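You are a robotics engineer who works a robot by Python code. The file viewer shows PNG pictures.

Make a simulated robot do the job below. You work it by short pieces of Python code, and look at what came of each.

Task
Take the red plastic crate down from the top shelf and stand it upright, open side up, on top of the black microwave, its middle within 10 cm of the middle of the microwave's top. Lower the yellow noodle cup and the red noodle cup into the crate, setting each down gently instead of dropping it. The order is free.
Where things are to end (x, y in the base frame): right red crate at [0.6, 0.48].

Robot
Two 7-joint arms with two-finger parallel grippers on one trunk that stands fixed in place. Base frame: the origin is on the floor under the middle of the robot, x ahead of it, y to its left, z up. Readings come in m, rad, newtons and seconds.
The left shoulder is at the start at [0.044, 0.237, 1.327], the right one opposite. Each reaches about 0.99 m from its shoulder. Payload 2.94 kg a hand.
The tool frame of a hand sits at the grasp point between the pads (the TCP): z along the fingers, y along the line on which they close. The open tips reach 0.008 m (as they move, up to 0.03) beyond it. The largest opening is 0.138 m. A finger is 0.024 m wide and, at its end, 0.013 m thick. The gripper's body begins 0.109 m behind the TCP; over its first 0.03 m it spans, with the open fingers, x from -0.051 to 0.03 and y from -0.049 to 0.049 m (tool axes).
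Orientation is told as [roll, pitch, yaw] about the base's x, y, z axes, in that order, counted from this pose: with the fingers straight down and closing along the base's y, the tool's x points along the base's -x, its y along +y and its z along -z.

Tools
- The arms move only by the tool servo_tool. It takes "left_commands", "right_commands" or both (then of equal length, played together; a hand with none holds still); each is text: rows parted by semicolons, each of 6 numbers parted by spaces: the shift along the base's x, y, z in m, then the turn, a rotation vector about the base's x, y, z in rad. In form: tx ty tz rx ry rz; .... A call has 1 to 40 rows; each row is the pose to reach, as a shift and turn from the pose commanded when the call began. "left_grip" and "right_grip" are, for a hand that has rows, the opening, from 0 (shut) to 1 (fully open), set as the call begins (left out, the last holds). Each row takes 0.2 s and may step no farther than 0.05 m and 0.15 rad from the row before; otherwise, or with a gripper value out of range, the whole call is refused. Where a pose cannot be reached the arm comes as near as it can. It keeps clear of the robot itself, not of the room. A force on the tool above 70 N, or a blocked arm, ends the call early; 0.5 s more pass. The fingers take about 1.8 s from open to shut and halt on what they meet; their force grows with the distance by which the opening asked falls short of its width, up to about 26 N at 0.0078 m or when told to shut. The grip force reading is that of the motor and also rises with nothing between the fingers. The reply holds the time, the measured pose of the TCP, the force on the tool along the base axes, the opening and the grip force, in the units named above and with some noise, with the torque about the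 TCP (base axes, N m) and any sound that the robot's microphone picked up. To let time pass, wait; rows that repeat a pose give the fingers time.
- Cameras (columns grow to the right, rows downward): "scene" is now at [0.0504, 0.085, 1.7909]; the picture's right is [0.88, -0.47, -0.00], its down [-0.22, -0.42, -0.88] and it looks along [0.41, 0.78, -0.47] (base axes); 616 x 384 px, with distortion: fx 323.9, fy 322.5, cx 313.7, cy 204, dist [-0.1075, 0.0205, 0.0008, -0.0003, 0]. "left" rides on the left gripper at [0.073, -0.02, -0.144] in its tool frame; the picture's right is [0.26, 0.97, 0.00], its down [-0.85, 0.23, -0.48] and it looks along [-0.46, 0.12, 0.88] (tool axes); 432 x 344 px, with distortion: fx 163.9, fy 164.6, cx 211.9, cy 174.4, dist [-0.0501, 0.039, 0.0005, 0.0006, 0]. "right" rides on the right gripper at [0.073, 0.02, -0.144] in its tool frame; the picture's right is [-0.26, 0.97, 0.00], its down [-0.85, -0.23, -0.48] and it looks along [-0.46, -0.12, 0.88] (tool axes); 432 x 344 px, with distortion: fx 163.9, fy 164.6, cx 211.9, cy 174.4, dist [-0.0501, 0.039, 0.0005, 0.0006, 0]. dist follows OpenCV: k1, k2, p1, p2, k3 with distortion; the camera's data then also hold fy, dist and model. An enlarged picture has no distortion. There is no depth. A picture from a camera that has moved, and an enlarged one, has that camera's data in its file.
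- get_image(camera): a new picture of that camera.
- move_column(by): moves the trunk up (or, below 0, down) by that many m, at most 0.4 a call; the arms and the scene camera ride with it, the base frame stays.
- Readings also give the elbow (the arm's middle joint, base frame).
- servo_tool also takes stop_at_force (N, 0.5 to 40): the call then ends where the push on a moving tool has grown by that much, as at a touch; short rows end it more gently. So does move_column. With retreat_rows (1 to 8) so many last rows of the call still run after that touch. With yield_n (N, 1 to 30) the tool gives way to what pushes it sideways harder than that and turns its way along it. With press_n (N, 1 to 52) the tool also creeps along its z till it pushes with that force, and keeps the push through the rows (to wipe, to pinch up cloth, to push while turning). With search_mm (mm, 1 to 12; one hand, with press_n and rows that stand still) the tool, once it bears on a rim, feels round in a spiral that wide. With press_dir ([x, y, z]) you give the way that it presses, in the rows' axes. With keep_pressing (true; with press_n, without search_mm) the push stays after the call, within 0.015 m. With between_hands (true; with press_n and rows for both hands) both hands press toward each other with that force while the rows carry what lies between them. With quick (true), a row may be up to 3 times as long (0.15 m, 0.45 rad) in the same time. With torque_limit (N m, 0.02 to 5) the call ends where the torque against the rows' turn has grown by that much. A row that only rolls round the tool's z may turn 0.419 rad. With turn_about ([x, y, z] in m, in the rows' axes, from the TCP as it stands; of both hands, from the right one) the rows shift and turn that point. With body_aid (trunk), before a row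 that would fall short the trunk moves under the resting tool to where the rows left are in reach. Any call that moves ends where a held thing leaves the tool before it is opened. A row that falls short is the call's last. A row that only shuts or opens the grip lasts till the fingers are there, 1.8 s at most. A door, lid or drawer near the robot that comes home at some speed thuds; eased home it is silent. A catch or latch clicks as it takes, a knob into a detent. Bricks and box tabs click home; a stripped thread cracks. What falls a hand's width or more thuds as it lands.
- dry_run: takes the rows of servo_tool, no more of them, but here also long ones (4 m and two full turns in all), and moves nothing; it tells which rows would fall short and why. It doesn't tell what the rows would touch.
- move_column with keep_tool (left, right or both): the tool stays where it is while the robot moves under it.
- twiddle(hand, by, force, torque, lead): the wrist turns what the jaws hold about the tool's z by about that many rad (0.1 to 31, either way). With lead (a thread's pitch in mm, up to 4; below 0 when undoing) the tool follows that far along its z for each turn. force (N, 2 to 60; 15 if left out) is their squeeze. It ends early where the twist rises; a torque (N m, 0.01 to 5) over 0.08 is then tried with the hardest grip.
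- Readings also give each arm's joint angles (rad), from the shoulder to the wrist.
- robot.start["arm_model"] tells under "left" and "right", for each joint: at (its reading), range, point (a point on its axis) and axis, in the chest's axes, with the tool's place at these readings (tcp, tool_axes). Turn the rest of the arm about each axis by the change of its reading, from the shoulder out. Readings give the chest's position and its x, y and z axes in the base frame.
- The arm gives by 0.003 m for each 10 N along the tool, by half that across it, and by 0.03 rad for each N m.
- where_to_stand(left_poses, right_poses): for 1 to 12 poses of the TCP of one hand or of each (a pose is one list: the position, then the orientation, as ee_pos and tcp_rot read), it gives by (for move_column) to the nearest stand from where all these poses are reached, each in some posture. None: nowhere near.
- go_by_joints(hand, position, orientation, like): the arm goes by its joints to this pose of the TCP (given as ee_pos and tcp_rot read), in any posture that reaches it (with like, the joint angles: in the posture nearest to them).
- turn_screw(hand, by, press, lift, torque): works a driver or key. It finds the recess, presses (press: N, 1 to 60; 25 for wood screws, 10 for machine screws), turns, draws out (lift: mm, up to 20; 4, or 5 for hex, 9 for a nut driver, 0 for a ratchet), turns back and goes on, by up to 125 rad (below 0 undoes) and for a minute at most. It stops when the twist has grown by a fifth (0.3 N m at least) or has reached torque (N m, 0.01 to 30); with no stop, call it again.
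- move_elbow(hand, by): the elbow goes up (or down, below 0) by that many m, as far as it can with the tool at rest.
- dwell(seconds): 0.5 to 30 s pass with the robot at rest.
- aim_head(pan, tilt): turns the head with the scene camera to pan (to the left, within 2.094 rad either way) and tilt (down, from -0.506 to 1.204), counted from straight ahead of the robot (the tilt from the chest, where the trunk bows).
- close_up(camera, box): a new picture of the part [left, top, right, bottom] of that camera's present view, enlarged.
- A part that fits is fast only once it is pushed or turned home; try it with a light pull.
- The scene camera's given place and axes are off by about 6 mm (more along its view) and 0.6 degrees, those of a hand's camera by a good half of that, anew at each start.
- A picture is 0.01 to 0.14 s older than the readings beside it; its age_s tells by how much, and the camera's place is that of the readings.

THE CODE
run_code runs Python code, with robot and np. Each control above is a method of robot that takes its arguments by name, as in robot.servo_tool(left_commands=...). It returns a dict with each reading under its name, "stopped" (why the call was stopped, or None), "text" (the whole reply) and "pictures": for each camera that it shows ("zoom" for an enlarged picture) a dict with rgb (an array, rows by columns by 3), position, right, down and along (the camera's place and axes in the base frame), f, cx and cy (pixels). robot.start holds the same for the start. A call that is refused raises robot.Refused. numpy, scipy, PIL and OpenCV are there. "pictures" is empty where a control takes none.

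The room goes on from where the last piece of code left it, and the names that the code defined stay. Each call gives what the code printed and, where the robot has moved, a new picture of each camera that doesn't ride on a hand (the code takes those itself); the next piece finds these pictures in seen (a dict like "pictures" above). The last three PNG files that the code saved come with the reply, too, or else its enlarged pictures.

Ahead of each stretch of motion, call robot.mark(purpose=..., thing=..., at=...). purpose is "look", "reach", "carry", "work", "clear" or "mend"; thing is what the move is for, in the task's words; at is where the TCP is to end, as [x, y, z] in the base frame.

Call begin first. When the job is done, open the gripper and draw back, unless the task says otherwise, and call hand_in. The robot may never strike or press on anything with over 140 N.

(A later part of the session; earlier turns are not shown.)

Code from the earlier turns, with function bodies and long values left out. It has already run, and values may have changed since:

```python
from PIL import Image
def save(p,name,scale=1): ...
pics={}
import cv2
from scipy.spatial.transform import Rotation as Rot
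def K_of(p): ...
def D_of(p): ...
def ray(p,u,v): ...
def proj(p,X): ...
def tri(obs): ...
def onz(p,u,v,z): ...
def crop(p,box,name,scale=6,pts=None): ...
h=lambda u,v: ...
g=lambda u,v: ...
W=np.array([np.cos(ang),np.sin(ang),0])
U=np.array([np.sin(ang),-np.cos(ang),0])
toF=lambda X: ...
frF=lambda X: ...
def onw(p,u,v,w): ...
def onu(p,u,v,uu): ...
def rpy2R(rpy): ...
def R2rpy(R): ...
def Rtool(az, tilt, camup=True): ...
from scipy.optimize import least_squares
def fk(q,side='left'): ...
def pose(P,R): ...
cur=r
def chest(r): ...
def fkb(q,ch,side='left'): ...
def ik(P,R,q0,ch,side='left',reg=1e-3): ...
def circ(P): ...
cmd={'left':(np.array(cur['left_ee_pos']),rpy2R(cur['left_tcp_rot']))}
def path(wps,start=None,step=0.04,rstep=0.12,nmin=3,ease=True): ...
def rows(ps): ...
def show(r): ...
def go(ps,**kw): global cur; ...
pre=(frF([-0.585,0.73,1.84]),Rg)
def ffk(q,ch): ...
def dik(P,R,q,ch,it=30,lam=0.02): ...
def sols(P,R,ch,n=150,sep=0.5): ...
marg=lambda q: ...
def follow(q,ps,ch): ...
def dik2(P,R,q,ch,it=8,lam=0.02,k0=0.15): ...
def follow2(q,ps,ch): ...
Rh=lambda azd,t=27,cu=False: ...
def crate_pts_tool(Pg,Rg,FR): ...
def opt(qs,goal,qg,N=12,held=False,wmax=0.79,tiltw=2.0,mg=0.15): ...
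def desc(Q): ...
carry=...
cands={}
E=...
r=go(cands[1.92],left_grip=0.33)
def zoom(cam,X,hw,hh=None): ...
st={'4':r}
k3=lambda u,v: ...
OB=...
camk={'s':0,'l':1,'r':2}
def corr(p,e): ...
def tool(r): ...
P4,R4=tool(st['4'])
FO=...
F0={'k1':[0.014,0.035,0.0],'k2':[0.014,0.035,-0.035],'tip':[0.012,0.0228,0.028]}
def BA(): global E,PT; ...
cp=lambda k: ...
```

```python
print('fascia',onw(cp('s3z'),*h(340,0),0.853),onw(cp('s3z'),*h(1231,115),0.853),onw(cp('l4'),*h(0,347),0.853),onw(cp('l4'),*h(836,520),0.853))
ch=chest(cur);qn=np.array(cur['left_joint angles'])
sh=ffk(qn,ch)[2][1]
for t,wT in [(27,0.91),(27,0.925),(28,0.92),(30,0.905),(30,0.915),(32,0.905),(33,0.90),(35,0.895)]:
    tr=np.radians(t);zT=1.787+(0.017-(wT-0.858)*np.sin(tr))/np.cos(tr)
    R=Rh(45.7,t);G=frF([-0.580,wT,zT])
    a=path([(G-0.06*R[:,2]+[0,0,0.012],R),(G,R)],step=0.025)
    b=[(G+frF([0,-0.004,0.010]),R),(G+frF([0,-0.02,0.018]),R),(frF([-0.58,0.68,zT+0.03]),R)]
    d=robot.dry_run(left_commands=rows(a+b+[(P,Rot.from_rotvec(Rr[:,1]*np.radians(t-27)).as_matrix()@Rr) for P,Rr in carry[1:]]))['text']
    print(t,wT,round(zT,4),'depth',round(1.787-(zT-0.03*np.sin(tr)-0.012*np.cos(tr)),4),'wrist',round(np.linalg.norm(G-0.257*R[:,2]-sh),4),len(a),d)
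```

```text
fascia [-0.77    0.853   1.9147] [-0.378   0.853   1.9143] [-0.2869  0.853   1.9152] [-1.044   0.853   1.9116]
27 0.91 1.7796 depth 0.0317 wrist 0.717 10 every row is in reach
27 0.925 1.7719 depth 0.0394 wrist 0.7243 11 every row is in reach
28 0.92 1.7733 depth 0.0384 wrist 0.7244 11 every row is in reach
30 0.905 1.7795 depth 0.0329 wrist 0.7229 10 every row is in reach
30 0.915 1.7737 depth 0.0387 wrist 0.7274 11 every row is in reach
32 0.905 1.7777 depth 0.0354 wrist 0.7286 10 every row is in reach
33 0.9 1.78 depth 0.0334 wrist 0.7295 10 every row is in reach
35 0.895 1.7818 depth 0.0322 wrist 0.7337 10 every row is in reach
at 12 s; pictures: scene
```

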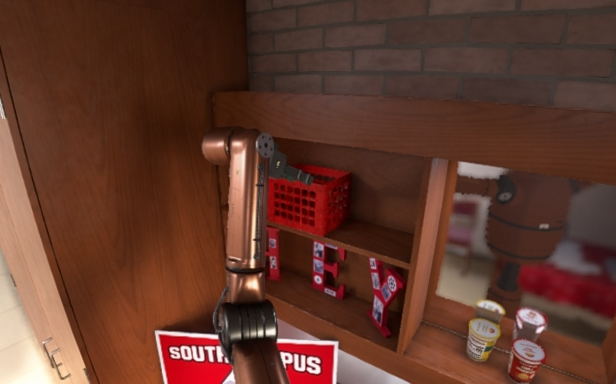

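```python
TG=28;Rg=Rh(45.7,TG);G=frF([-0.580,0.92,1.7735])
robot.mark(purpose='reach',thing='red plastic crate',at=list(map(float,G)))
r=go(path([(G-0.09*Rg[:,2]+[0,0,0.012],Rg),(G-0.015*Rg[:,2]+[0,0,0.007],Rg)],step=0.022))
st['5']=r
pics['l5z']=zoom('left',frF([-0.585,0.85,1.78]),60);save(pics['l5z'],'a.png',3)
pics['s5z']=zoom('scene',frF([-0.60,0.88,1.80]),60);save(pics['s5z'],'b.png',2)
for n in ('ringTR','FRt'):print(n,(proj(cp('l5z'),PT[n])+.5)*3-.5,(proj(cp('s5z'),PT[n])+.5)*2-.5)
```

```text
stopped None | F [-0.5804  0.9075  1.7873] rot [0.0, -1.083, 0.791] | force [-0.3536 -0.9192 -0.2   ] tq [-0.0141  0.0283 -0.01  ] | w 0.0457 0.0
 q [2.337, 1.986, -1.429, 0.702, 1.197, -1.258, -0.244] elbow [-0.4043  0.4388  1.7064] chest [-0.0013, 0.0007, 1.5629] t 15.8
ringTR [[765.8897 519.3435]] [[554.4298 465.0567]]
FRt [[454.3195 632.0547]] [[606.1089 437.9391]]
at 16 s; pictures: scene, a.png, b.png
```

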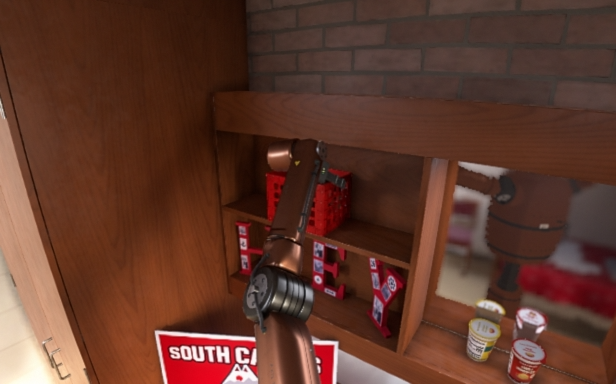

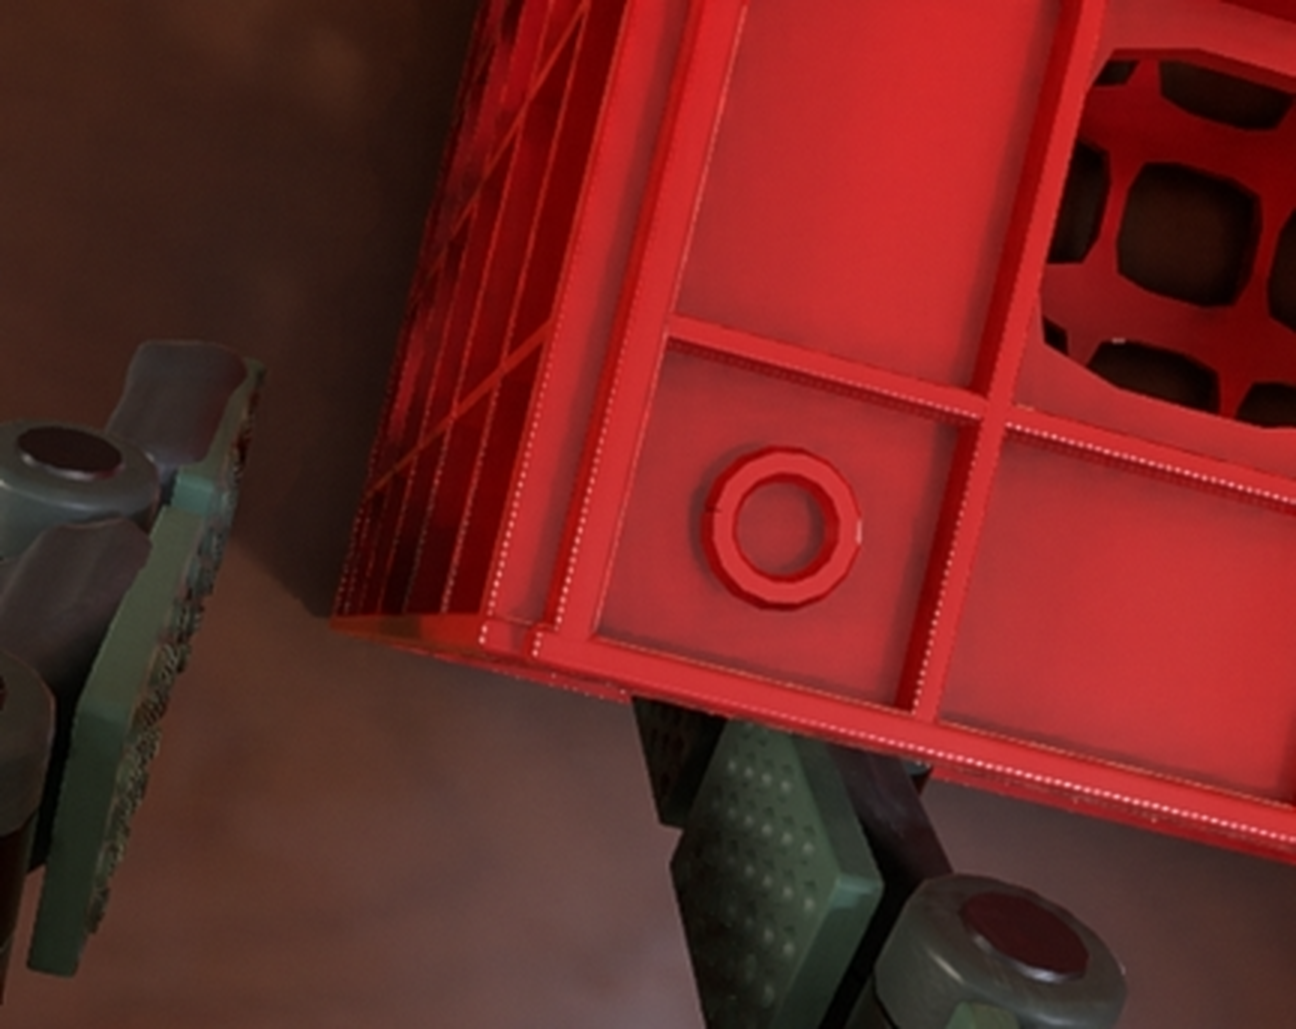

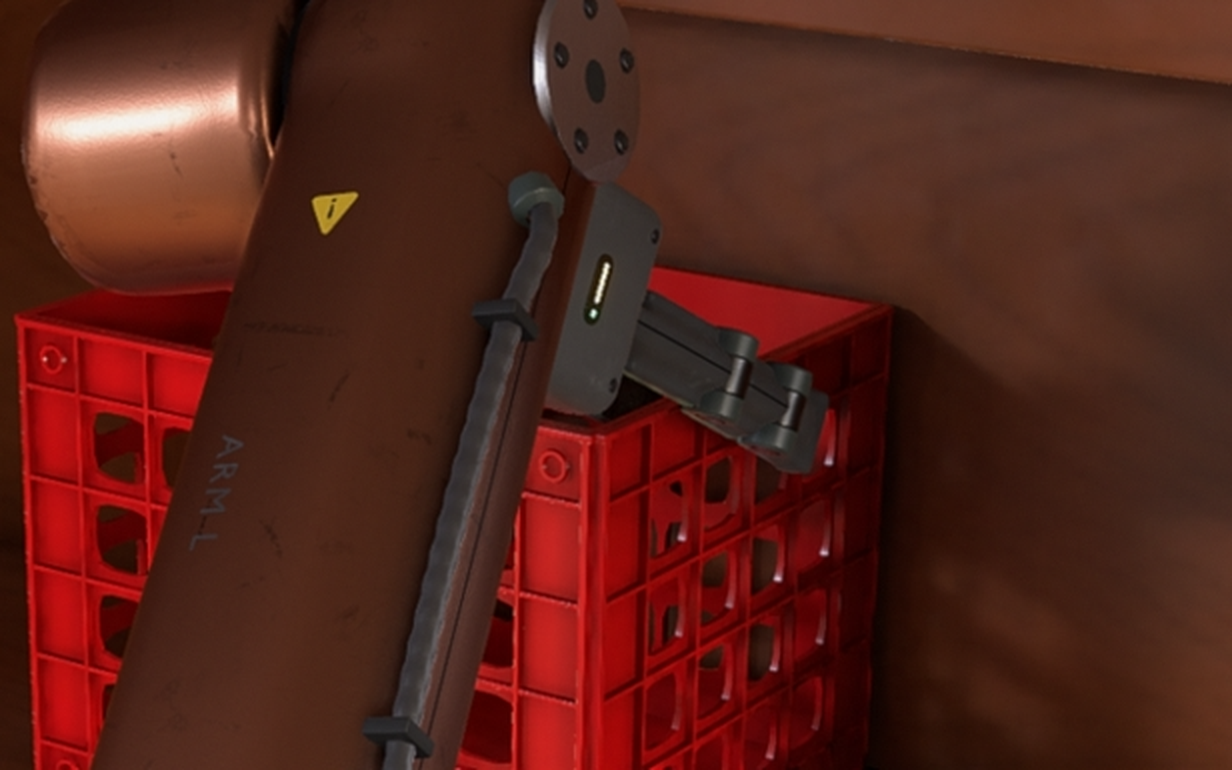

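```python
G=frF([-0.5802,0.92,1.772])
r=go(path([(G,Rg)],step=0.02))
r=go([(G,Rg)],left_grip=0.0)
st['6']=r
pics['l6z']=zoom('left',frF([-0.585,0.85,1.78]),90);save(pics['l6z'],'a.png',2)
pics['s6z']=zoom('scene',frF([-0.60,0.88,1.76]),80);save(pics['s6z'],'b.png',2)
pics['l6']=robot.get_image(camera='left')['pictures']['left']
```

```text
stopped None | F [-0.5814  0.9212  1.7717] rot [0.0, -1.083, 0.791] | force [-0.7071  0.7071 -0.3   ] tq [-0.0141  0.0141 -0.05  ] | w 0.0457 0.1
 q [2.306, 1.983, -1.485, 0.674, 1.269, -1.199, -0.251] elbow [-0.4051  0.4383  1.7029] chest [-0.0013, 0.0007, 1.5629] t 17.1
stopped None | F [-0.5811  0.9199  1.7723] rot [0.0, -1.08, 0.794] | force [-0.4243  0.1414 -0.1   ] tq [0.0283 0.     0.01  ] | w 0.006 25.5
 q [2.306, 1.981, -1.482, 0.67, 1.267, -1.201, -0.253] elbow [-0.403   0.444   1.7074] chest [-0.0013, 0.0007, 1.5629] t 18.3
at 18 s; pictures: scene, a.png, b.png
```

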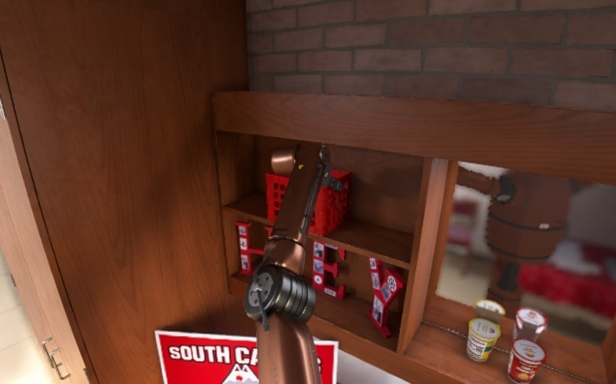

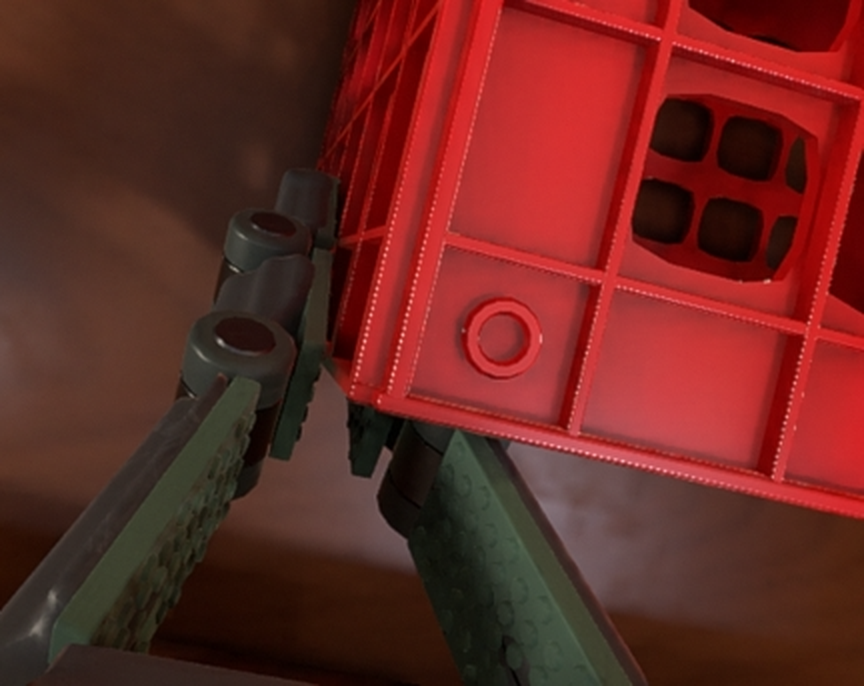

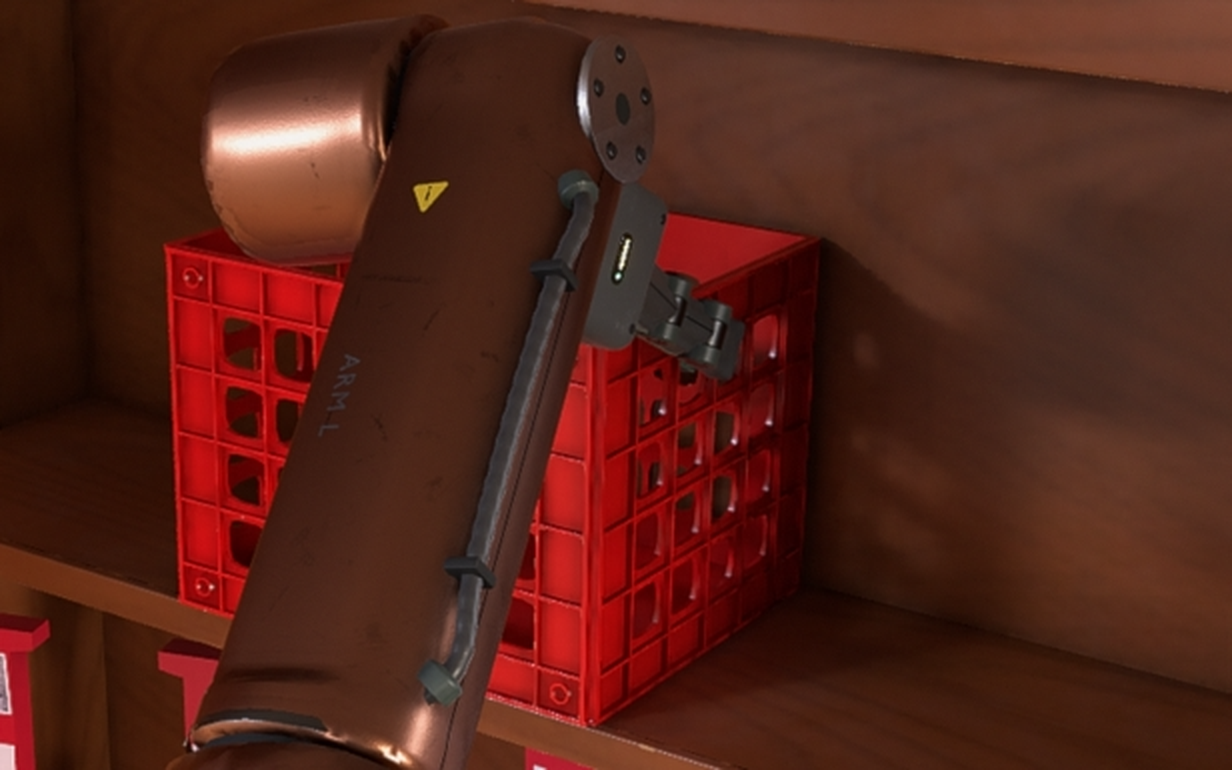

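```python
robot.mark(purpose='carry',thing='red plastic crate',at=list(map(float,frF([0.05,0.605,1.19]))))
r=go(path([(G+frF([0,-0.007,0.012]),Rg),(G+frF([0,-0.035,0.027]),Rg)],step=0.01))
st['7']=r
pics['l7z']=robot.close_up(camera='left',box=[100,60,432,324])['pictures']['zoom'];save(pics['l7z'],'a.png',2)
pics['s7z']=zoom('scene',frF([-0.60,0.88,1.76]),80);save(pics['s7z'],'b.png',2)
pics['l7']=robot.get_image(camera='left')['pictures']['left']
Image.fromarray(np.hstack([pics['l6']['rgb'],pics['l7']['rgb']])).resize((1728,688)).save('c.png')
```

```text
stopped None | F [-0.5807  0.8853  1.7975] rot [-0.016, -1.079, 0.806] | force [ 0.7778  0.2121 -2.    ] tq [-0.0707 -0.2404  0.05  ] | w 0.006 25.6
 q [2.337, 2.035, -1.361, 0.819, 1.145, -1.335, -0.195] elbow [-0.4194  0.4317  1.6938] chest [-0.0001, 0.0008, 1.5626] t 20.4
at 20 s; pictures: scene, a.png, b.png, c.png
```

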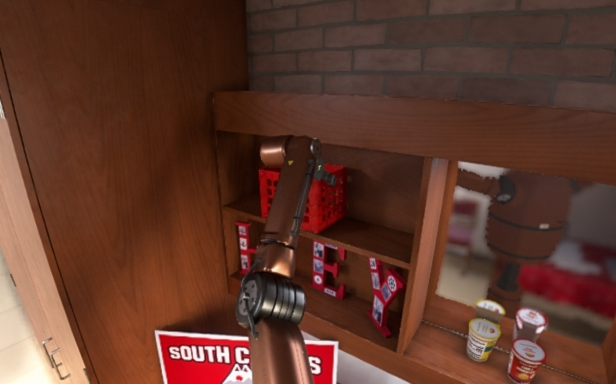

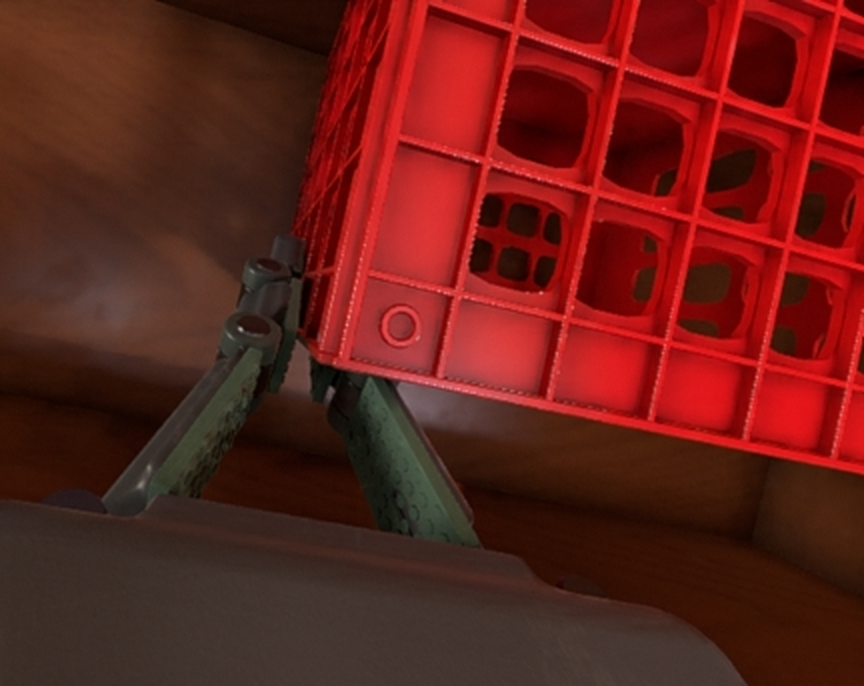

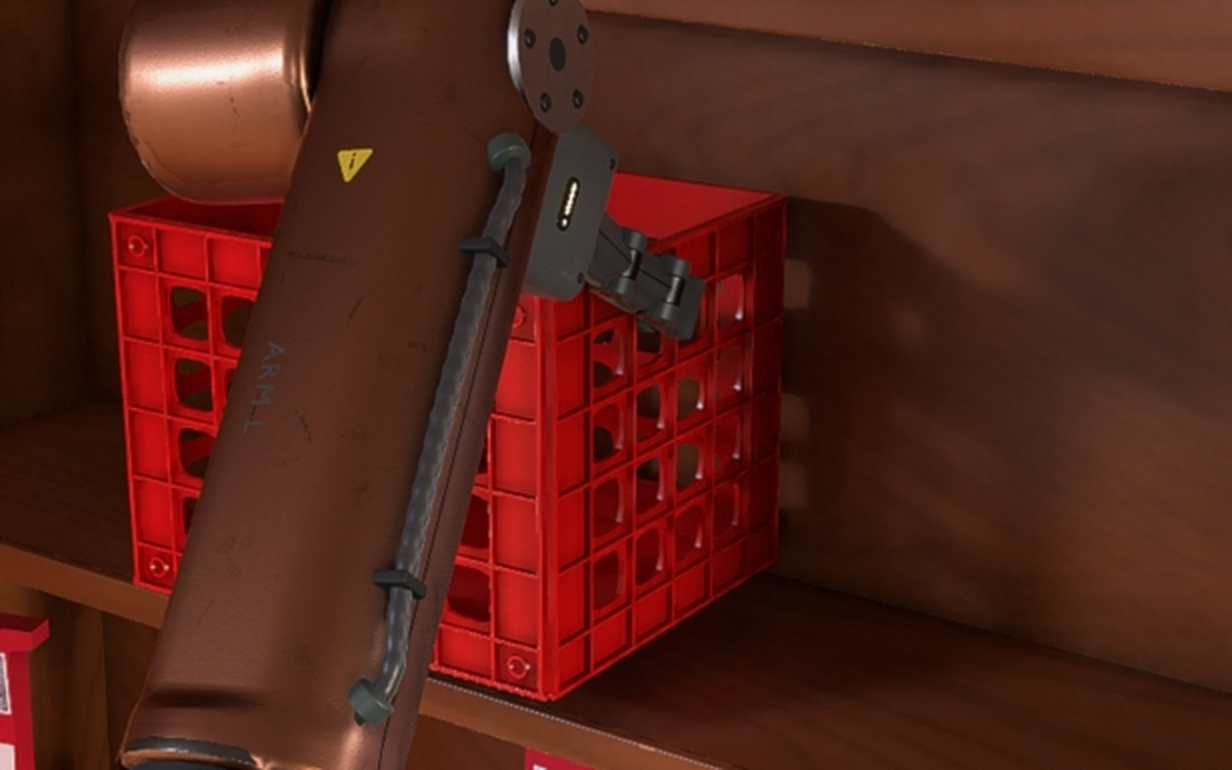

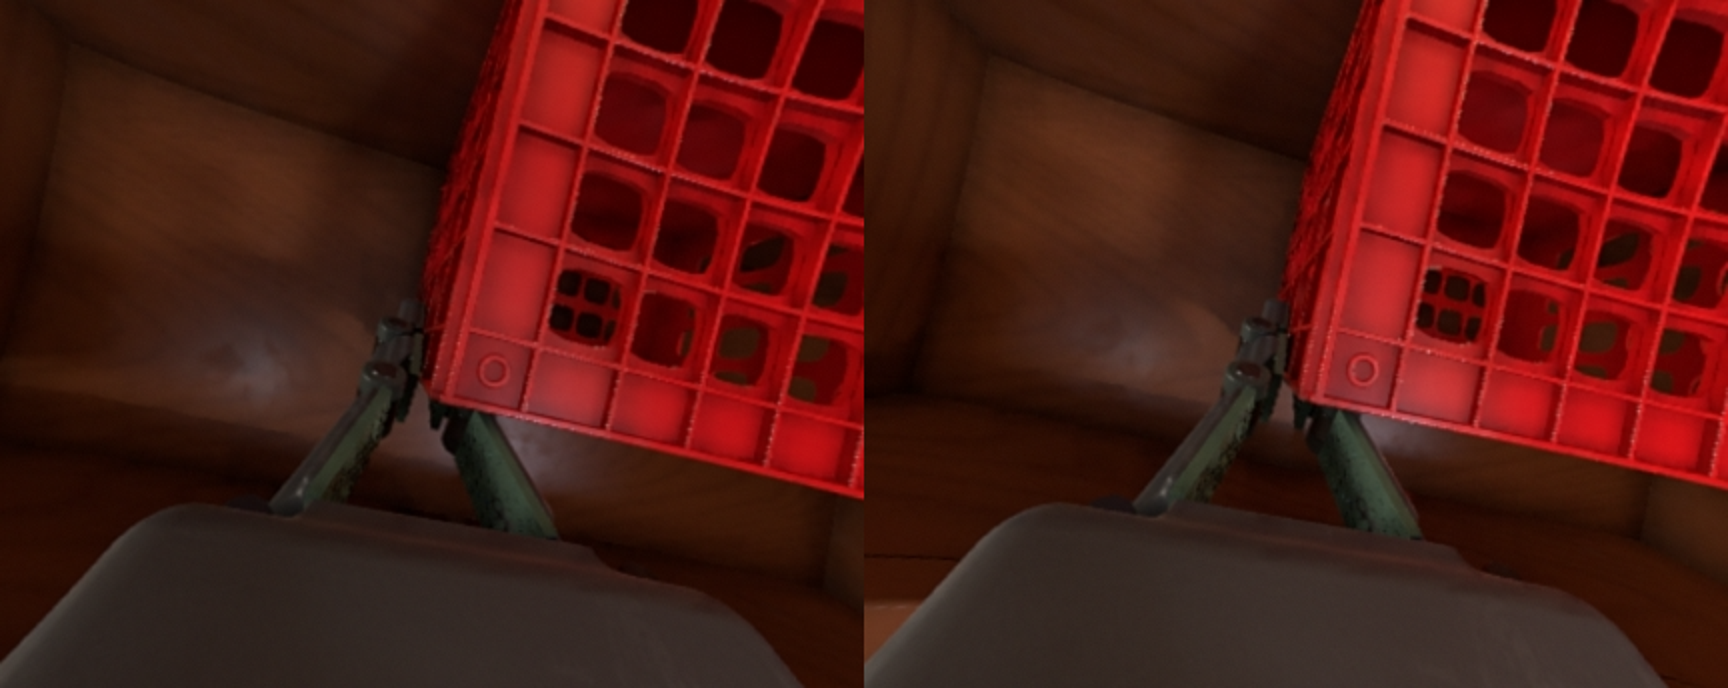

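```python
robot.mark(purpose='look',thing='black microwave',at=list(map(float,cmd['left'][0])))
r=robot.aim_head(pan=0.72,tilt=0.9);cur=r;show(r)
pics['s8']=robot.get_image(camera='scene')['pictures']['scene']
pics['s8z']=zoom('scene',frF([0.08,0.76,1.10]),130);save(pics['s8z'],'a.png',2)
pics['s8c']=zoom('scene',frF([-0.01,0.96,1.34]),65);save(pics['s8c'],'b.png',2)
CW,CD,CH=0.231,0.186,0.170
CT=crate_pts_tool(G,Rg,[-0.576,0.851,1.787])
Rh2=lambda a:Rh(a,TG)
hover=(frF([0.057,0.592,1.245]),Rh2(-47))
ch=chest(cur);cand={}
for nm,mids in {'tight':[([-0.38,0.62,1.80],30),([-0.16,0.555,1.76],3),([0.0,0.535,1.65],-25),([0.06,0.555,1.45],-43)],
                'mid':[([-0.38,0.625,1.815],32),([-0.14,0.56,1.80],6),([0.06,0.535,1.72],-22),([0.13,0.555,1.52],-41)],
                'wide':[([-0.38,0.625,1.825],32),([-0.14,0.565,1.82],8),([0.10,0.54,1.77],-20),([0.22,0.555,1.60],-39),([0.16,0.57,1.36],-46)]}.items():
    w_=[(frF([-0.575,0.72,1.81]),Rg)]+[(frF(P),Rh2(a)) for P,a in mids]+[hover]
    ps=path(w_,step=0.04,rstep=0.09);cand[nm]=ps
    Q,Er=follow2(np.array(cur['left_joint angles']),path(w_,step=0.015,rstep=0.05),ch)
    print(nm,len(ps),robot.dry_run(left_commands=rows(ps[-40:]))['text'],round(Er.max(),3),Q[-1],abs(np.diff(Q,axis=0)).max())
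    print(' ',[(round(float(((P+CT@R.T)@W).max()),2),round(float(((P+CT@R.T)@U).max()),2)) for P,R in ps[4::2]])
```

```text
stopped None | F [-0.5807  0.8854  1.7971] rot [-0.007, -1.079, 0.797] | force [-0.0707 -0.9192 -1.6   ] tq [-0.0566 -0.2404  0.01  ] | w 0.006 26.0
 q [2.335, 2.037, -1.365, 0.824, 1.147, -1.333, -0.195] elbow [-0.4187  0.431   1.6926] chest [-0.0003, 0.0007, 1.5626] t 21.8
tight 34 left hand would fall short: row 22, 31, 32, 33, 34 (row 22: joint 2, 4 at its end (1 is at the shoulder); short by 0.026 m and 0.052 rad; another posture of the arm reaches the last pose; with body_aid the robot looks for a place from which the rows are in reach) 0.193 [ 0.6252  1.7715 -1.2075  1.9259  2.8623 -0.4304 -2.007 ] 0.3690215509730135
  [(0.84, -0.57), (0.8, -0.51), (0.8, -0.43), (0.79, -0.34), (0.79, -0.25), (0.79, -0.16), (0.8, -0.07), (0.8, 0.01), (0.79, 0.07), (0.79, 0.13), (0.78, 0.16), (0.78, 0.18), (0.79, 0.18), (0.81, 0.18), (0.82, 0.18)]
mid 37 left hand would fall short: row 33 (row 33: joint 5 at its end (1 is at the shoulder); short by 0.006 m and 0.017 rad; another posture of the arm reaches the last pose; with body_aid the robot looks for a place from which the rows are in reach) 0.074 [-0.2248  1.6102 -0.2296  2.0544  2.6604 -0.3393 -1.4261] 0.36006231466120786
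  [(0.85, -0.57), (0.8, -0.52), (0.8, -0.43), (0.79, -0.35), (0.79, -0.26), (0.79, -0.17), (0.79, -0.08), (0.8, 0.01), (0.79, 0.1), (0.79, 0.17), (0.79, 0.21), (0.79, 0.24), (0.79, 0.25), (0.79, 0.24), (0.81, 0.23), (0.82, 0.2), (0.82, 0.18)]
wide 40 every row is in reach 0.002 [ 0.2111  1.7546 -1.0749  2.1194  0.7681  0.3661  0.3397] 0.2043354977469949
  [(0.84, -0.57), (0.8, -0.51), (0.8, -0.43), (0.79, -0.34), (0.79, -0.25), (0.79, -0.16), (0.8, -0.07), (0.8, 0.02), (0.8, 0.11), (0.8, 0.2), (0.79, 0.27), (0.79, 0.32), (0.79, 0.34), (0.79, 0.33), (0.79, 0.31), (0.8, 0.28), (0.81, 0.24), (0.82, 0.19)]
at 22 s; pictures: scene, a.png, b.png
```

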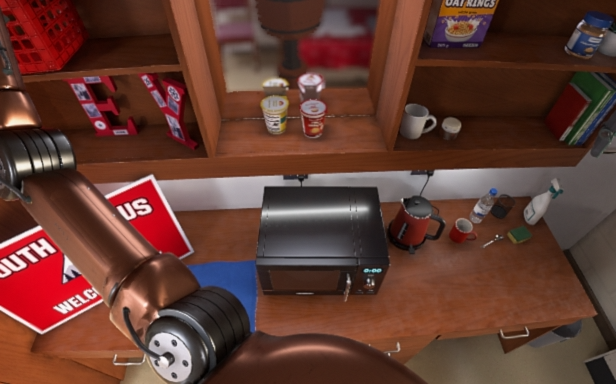

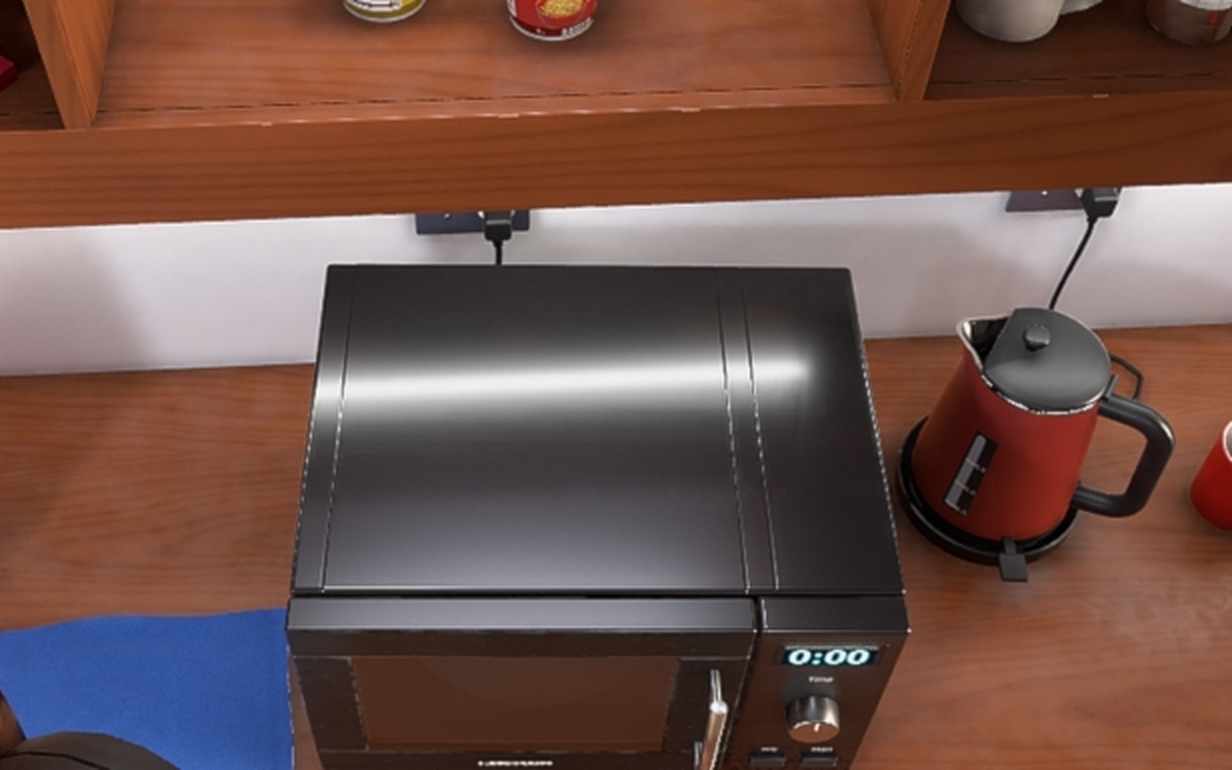

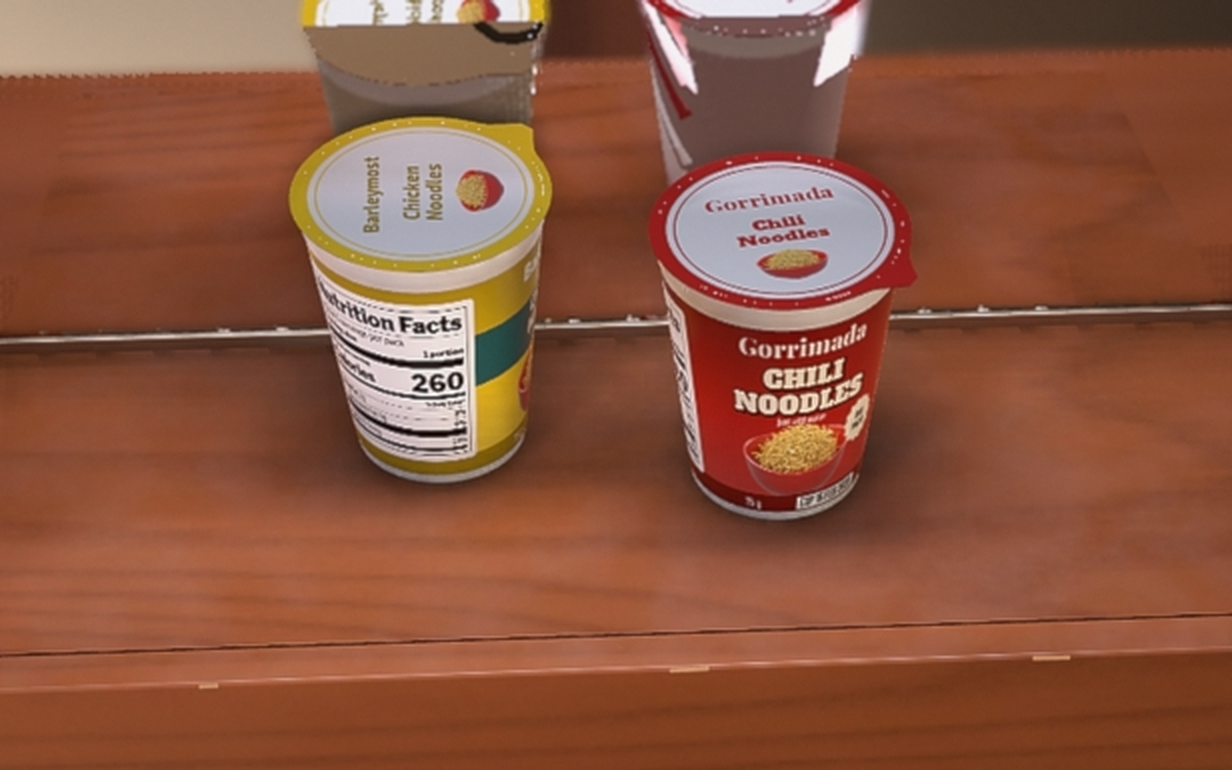

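```python
OB['mFR'].append(('s8z',h(910,632)));OB['mFL'].append(('s8z',h(285,629)));OB['mBR'].append(('s8z',h(850,268)))
OB['mBL']=[('s8z',h(328,265)),('l0mw',h(745,467)),('r2',h(853,79))]
OB['mSL']=[('s8z',h(291,592)),('l0mw',h(689,94)),('l2mw',h(587,89))]
OB['mSR']=[('s8z',h(904,593)),('l0mw',h(146,373)),('l2mw',h(151,319))]
OB['chip']+=[('s8z',h(509,116)),('s8c',h(689,669))]
OB['ybowl'].append(('s8c',h(480,190)));OB['rbowl'].append(('s8c',h(792,263)));OB['rbig'].append(('s8c',h(857,418)))
OB['rtab'].append(('s8c',h(916,282)));OB['ytab'].append(('s8c',h(529,126)))
OB['ringTR'].append(('l5z',k3(781,528)))
BA()
for n in ('mFR','mFL','mBR','mBL','mSL','mSR'):print(n,toF(onz(cp('s8z'),*dict(OB[n])['s8z'],1.04)))
print('hutch edge',[toF(onz(cp('s8z'),*h(*q),PT['chip'][2])) for q in [(0,132),(266,124),(690,110),(1101,96)]],onw(cp('s8z'),*h(600,207),0.853))
zl=(PT['ybowl'][2]+PT['rbowl'][2])/2
print('yellow',circ([toF(onz(cp('s8c'),*h(*q),zl)) for q in [(289,198),(320,148),(420,117),(490,124),(552,190),(520,240),(420,272),(325,250)]]))
print('red',circ([toF(onz(cp('s8c'),*h(*q),zl)) for q in [(649,230),(685,177),(780,151),(875,177),(912,228),(860,294),(780,310),(690,288)]]))
print('rbase',circ([toF(onz(cp('s8c'),*h(*q),PT['chip'][2])) for q in [(693,478),(720,508),(775,521),(830,508),(857,480)]]))
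print('mirror',toF(onz(cp('s8c'),*h(600,327),PT['chip'][2])))
robot.mark(purpose='carry',thing='red plastic crate',at=list(map(float,frF([0.057,0.605,1.195]))))
r=go(cand['wide']);st['9']=r
pics['s9z']=zoom('scene',frF([0.08,0.72,1.15]),110);save(pics['s9z'],'a.png',2)
pics['l9']=robot.get_image(camera='left')['pictures']['left'];save(pics['l9'],'b.png',2)
pics['r9z']=zoom('right',frF([0.08,0.72,1.15]),85);save(pics['r9z'],'c.png',3)
```

```text
cost 20.326535294592603 206 
 [[-0.0021  0.0018  0.0098 -0.0057  0.013  -0.0078]
 [ 0.0015 -0.0015 -0.0015 -0.0011 -0.0041 -0.0019]
 [ 0.0007 -0.0004 -0.0058 -0.0008  0.0046  0.    ]] 
 [[ 0.0117  0.0374 -0.0051]
 [ 0.0119  0.0383 -0.0467]
 [ 0.0119  0.023   0.0274]]
ringTL [-0.7863  0.8448  1.7772] [0.8, 1.0, 0.3]
ringTR [-0.594   0.8509  1.7763] [1.1, 0.5, 0.8, 0.4]
ringBL [-0.7899  0.8495  1.6286] [1.9, 1.1, 0.6]
BRt [-0.5786  1.0355  1.7874] [0.4, 1.1, 0.5]
FLt [-0.8066  0.8498  1.7878] [0.3, 0.8, 0.1]
FRt [-0.5756  0.8513  1.788 ] [0.5, 0.4, 0.2]
FRb [-0.5773  0.8509  1.6182] [1.7, 0.5, 0.4]
BLt [-0.8121  1.0405  1.7862] [0.0, 0.0]
ringBR [-0.5939  0.8514  1.6284] [0.3, 0.7, 0.1]
FLb [-0.8037  0.8472  1.6178] [0.3, 1.1, 0.3]
chipU [-0.4791  0.8591  1.6098] [1.3, 0.2]
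ybowl [-0.05    0.9896  1.3943] [0.7, 1.0, 1.1, 0.5]
ytab [-0.032   1.0308  1.3933] [0.1, 1.1, 1.3, 0.6]
rbowl [0.0587 0.9438 1.3937] [0.2, 1.3, 1.6, 0.8]
rtab [0.1003 0.9295 1.3947] [0.2, 0.3, 0.8]
chip [0.0178 0.8539 1.2875] [1.1, 0.9, 0.6, 0.7, 0.6, 0.2, 0.5]
rbig [0.0835 0.9403 1.3294] [0.8, 0.2, 0.3, 1.7]
mFR [0.295  0.5605 1.0382] [0.5, 0.1, 0.6, 0.1, 0.0]
mFL [-0.1602  0.5901  1.036 ] [0.3, 0.5, 0.2]
mBR [0.3177 0.911  1.0383] [0.7, 1.2, 0.5, 0.3, 0.7, 0.8]
div [0.3163 0.8557 1.2905] [0.6, 1.1, 1.1]
mBL [-0.1387  0.9442  1.0328] [0.4, 0.4, 0.3]
mSL [-0.1578  0.6216  1.0359] [0.7, 0.5, 0.2]
mSR [0.299  0.5942 1.0348] [0.4, 0.3, 0.2]
mFR [0.2945 0.5595 1.04  ]
mFL [-0.1595  0.5883  1.04  ]
mBR [0.317  0.9111 1.04  ]
mBL [-0.1383  0.9386  1.04  ]
mSL [-0.1565  0.6184  1.04  ]
mSR [0.2969 0.5914 1.04  ]
hutch edge [array([-0.338 ,  0.855 ,  1.2875]), array([-0.1536,  0.8539,  1.2875]), array([0.1473, 0.8534, 1.2875]), array([0.4477, 0.8533, 1.2875])] [0.0864 0.853  1.1909]
yellow (array([-0.0705,  0.9902]), np.float64(0.0932), array([ 0.0001, -0.0004, -0.0004,  0.0009, -0.0002, -0.0006,  0.0005,
        0.0001]))
red (array([0.0558, 0.9626]), np.float64(0.0928), array([-0.    , -0.0007,  0.0006,  0.    , -0.    , -0.0004,  0.0001,
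        0.0004]))
rbase (array([0.0553, 0.9643]), np.float64(0.0642), array([-0.0001,  0.0002, -0.0001, -0.0001,  0.0001]))
mirror [-0.0088  1.0525  1.2875]
stopped None | F [0.0566 0.5914 1.2463] rot [0.0, -1.077, -0.825] | force [-0.0707 -0.3536 -2.    ] tq [-0.2333  0.0495 -0.01  ] | w 0.006 25.6
 q [-0.103, 1.684, -0.721, 2.072, 0.503, 0.333, 0.571] elbow [-0.4169  0.463   1.5827] chest [0.0001, 0.0008, 1.5636] t 31.1
at 31 s; pictures: scene, a.png, b.png, c.png
```

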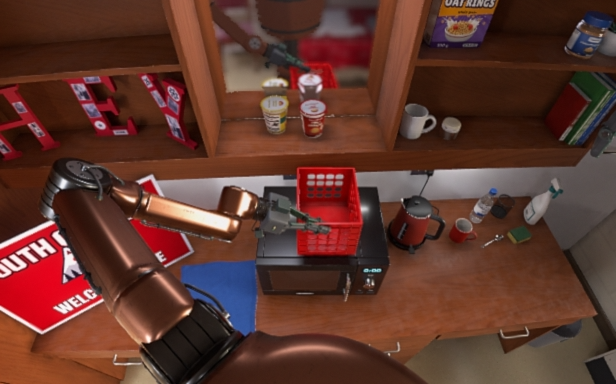

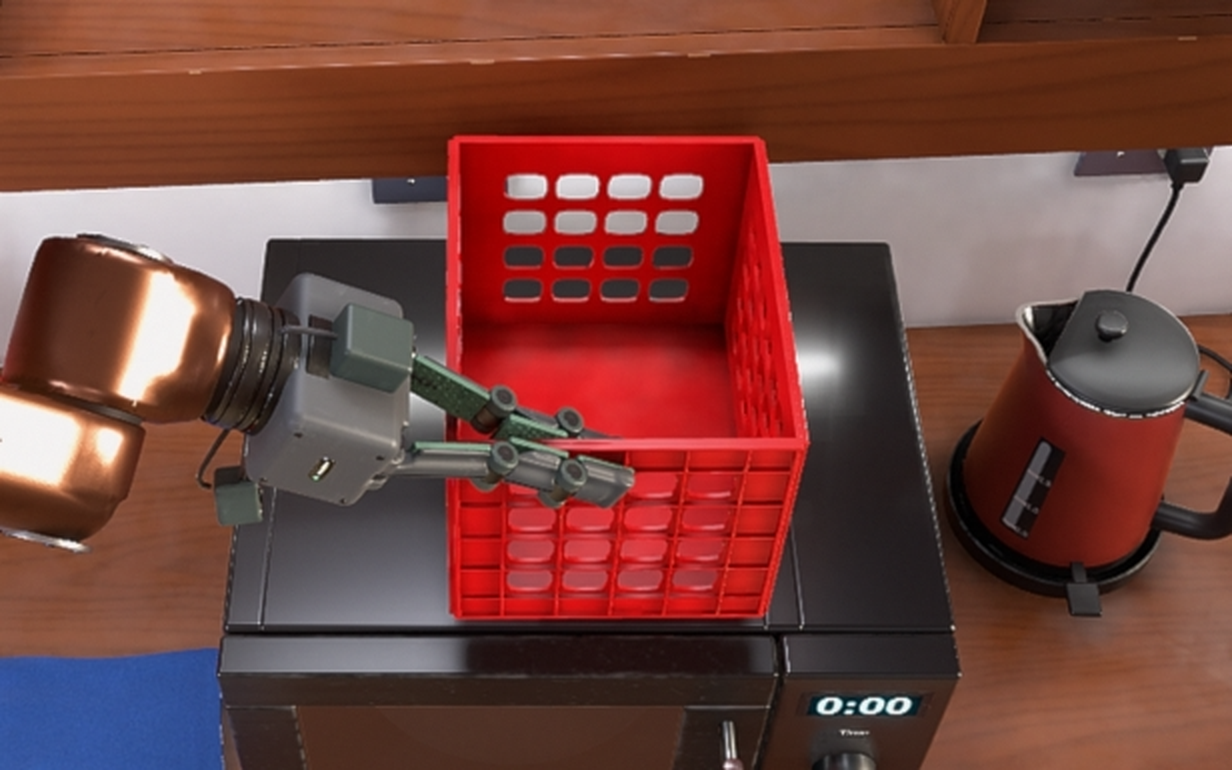

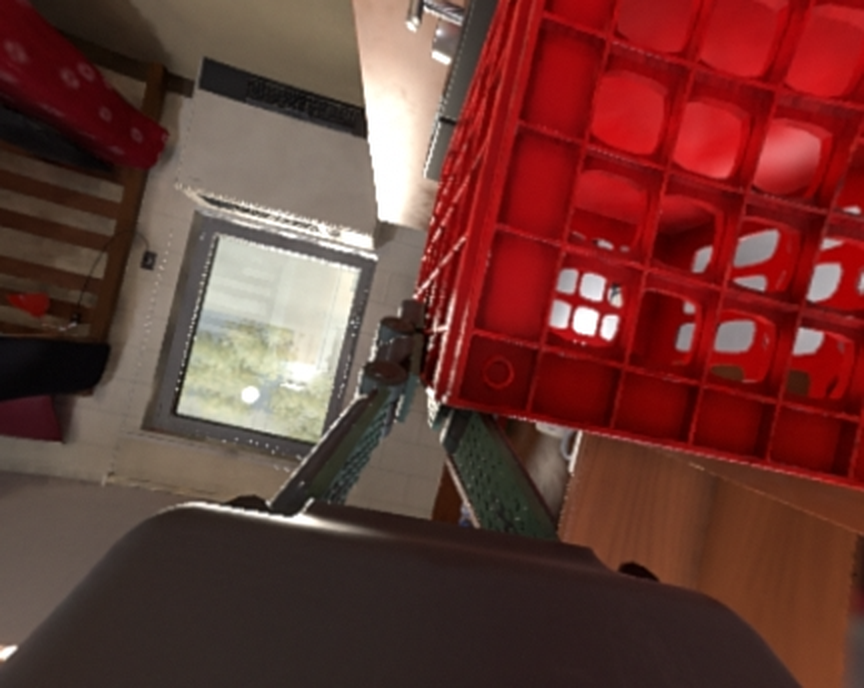

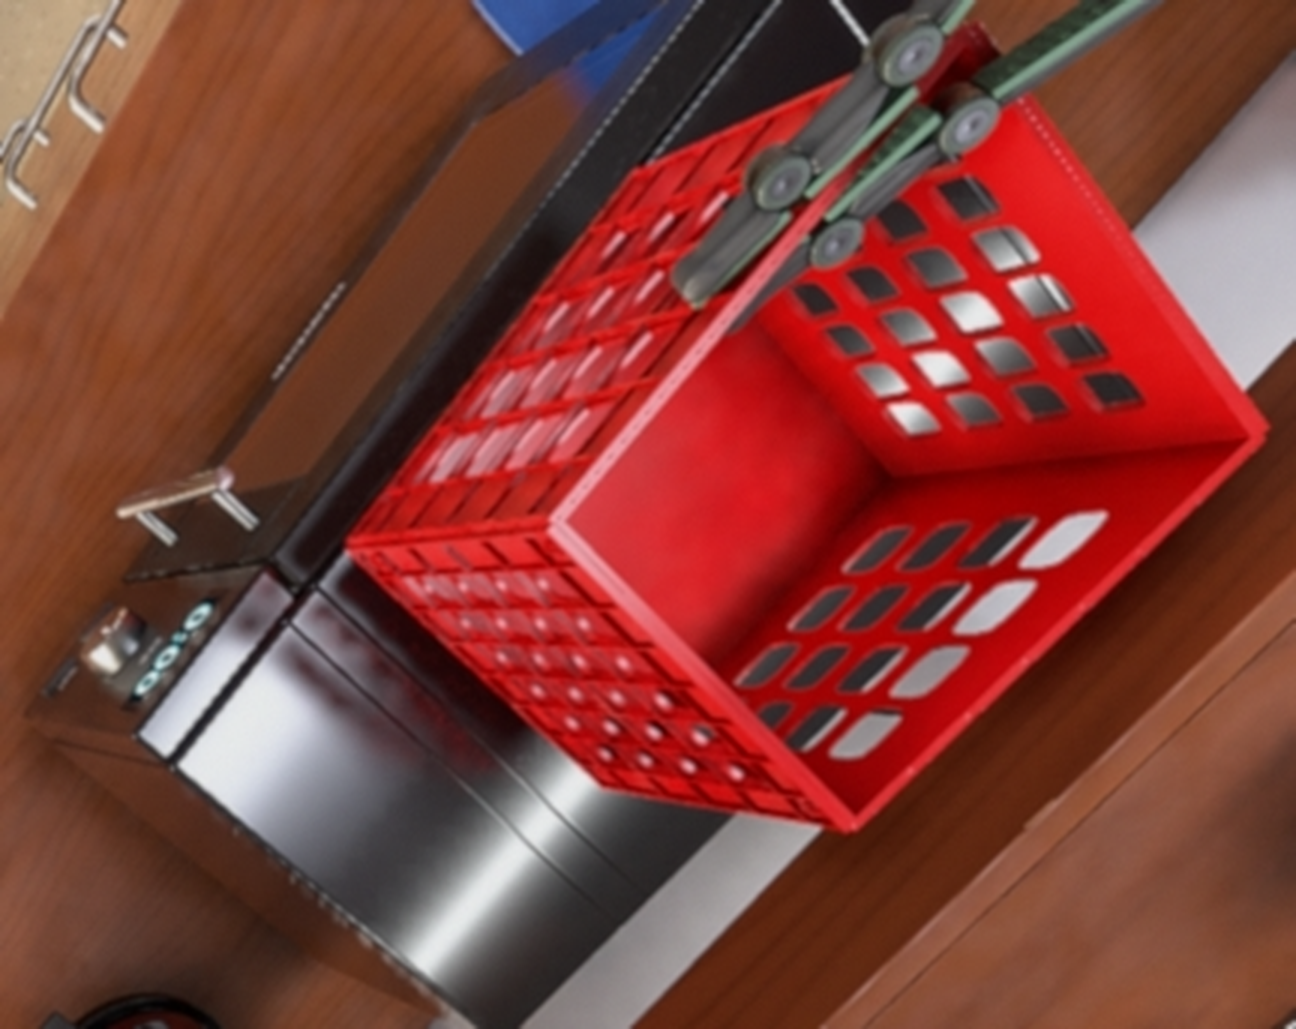

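```python
cc={}
for n,a,b in [('NRt',(809,443),(550,522)),('FRt',(763,137),(845,832)),('FLt',(450,137),(1268,430)),('NRb',(767,617),(346,545)),('NLb',(452,617),(634,168))]:
    X,e=tri([(cp('s9z'),*h(*a)),(cp('r9z'),*k3(*b))]);cc[n]=toF(X);print(n,toF(X),e)
far=max(cc['FRt'][1],cc['FLt'][1]);dw=min(0.019,0.842-far);print('dw',dw)
Rp=Rh2(-47);wP=0.592+dw
r=go(path([(frF([0.057,wP,1.208]),Rp)],step=0.02))
r=go(path([(frF([0.057,wP,1.187]),Rp)],step=0.002,ease=False),stop_at_force=3.0)
st['10']=r
print(r['text'])
pics['s10z']=zoom('scene',frF([0.08,0.72,1.15]),80);save(pics['s10z'],'a.png',2)
pics['l10']=robot.get_image(camera='left')['pictures']['left']
Image.fromarray(np.hstack([pics['l6']['rgb'],pics['l10']['rgb']])).resize((1728,688)).save('b.png')
pics['r10z']=zoom('right',frF([0.08,0.72,1.15]),85);save(pics['r10z'],'c.png',3)
```

```text
NRt [0.1747 0.588  1.262 ] [0.0016, 0.0016]
FRt [0.1862 0.8217 1.2495] [0.001, 0.001]
FLt [-0.0039  0.8303  1.2524] [0.0022, 0.0022]
NRb [0.1728 0.5861 1.0836] [0.0025, 0.0025]
NLb [-0.015   0.5953  1.0838] [0.0011, 0.0011]
dw 0.011742172827696185
stopped None | F [0.0564 0.6024 1.2085] rot [0.004, -1.082, -0.824] | force [ 0.9192  0.495  -2.6   ] tq [-0.2121  0.0849 -0.03  ] | w 0.006 25.7
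 q [-0.01, 1.59, -0.836, 1.962, 0.426, 0.367, 0.592] elbow [-0.4129  0.4711  1.5484] chest [0.0001, 0.0009, 1.5635] t 32.5
stopped stopped in row 9 (left hand): the force on the tool changed by as much as was asked; the commanded pose now lies on the row's line, as far along as the tool got | F [0.0569 0.6044 1.1959] rot [0.009, -1.087, -0.834] | force [-0.4243 -1.1314 -0.8   ] tq [-0.0566 -0.0283  0.02  ] | w 0.006 26.0
 q [-0.003, 1.559, -0.852, 1.934, 0.412, 0.372, 0.581] elbow [-0.4121  0.4675  1.5357] chest [0.0002, 0.001, 1.5635] t 34.8
time: 34.8
left_ee_pos: [0.4676, 0.3871, 1.1959]
left_tcp_rot: [0.009, -1.087, -0.834]
left_force: [-1.1, -0.5, -0.8]
left_torque: [-0.06, 0.02, 0.02]
left_gripper_width: 0.006
left_finger_force: 26.0
left_joint angles: [-0.003, 1.559, -0.852, 1.934, 0.412, 0.372, 0.581]
left_elbow: [0.0392, 0.622, 1.5357]
right_ee_pos: [0.5578, -0.1145, 1.7435]
right_tcp_rot: [0.0, -0.001, -0.001]
right_force: [0.0, 1.4, -0.1]
right_torque: [-0.03, 0.03, 0.03]
right_gripper_width: 0.138
right_finger_force: 0.1
right_joint angles: [2.211, 0.759, -1.604, 0.792, -1.005, 2.011, -2.59]
right_elbow: [0.3195, -0.3076, 1.8352]
left joints allow a turn about the tool's z of: [4.712, -2.793]
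trunk travel left (down, up): [-0.734, 0.0]
chest position: [0.0002, 0.001, 1.5635]
chest axes: [[1.0, 0.0, 0.0005], [0.0, 1.0, -0.0004], [-0.0005, 0.0004, 1.0]]
head pan, tilt: [0.721, 0.899]
stopped in row 9 (left hand): the force on the tool changed by as much as was asked; the commanded pose now lies on the row's line, as far along as the tool got
at 35 s; pictures: scene, a.png, b.png, c.png
```

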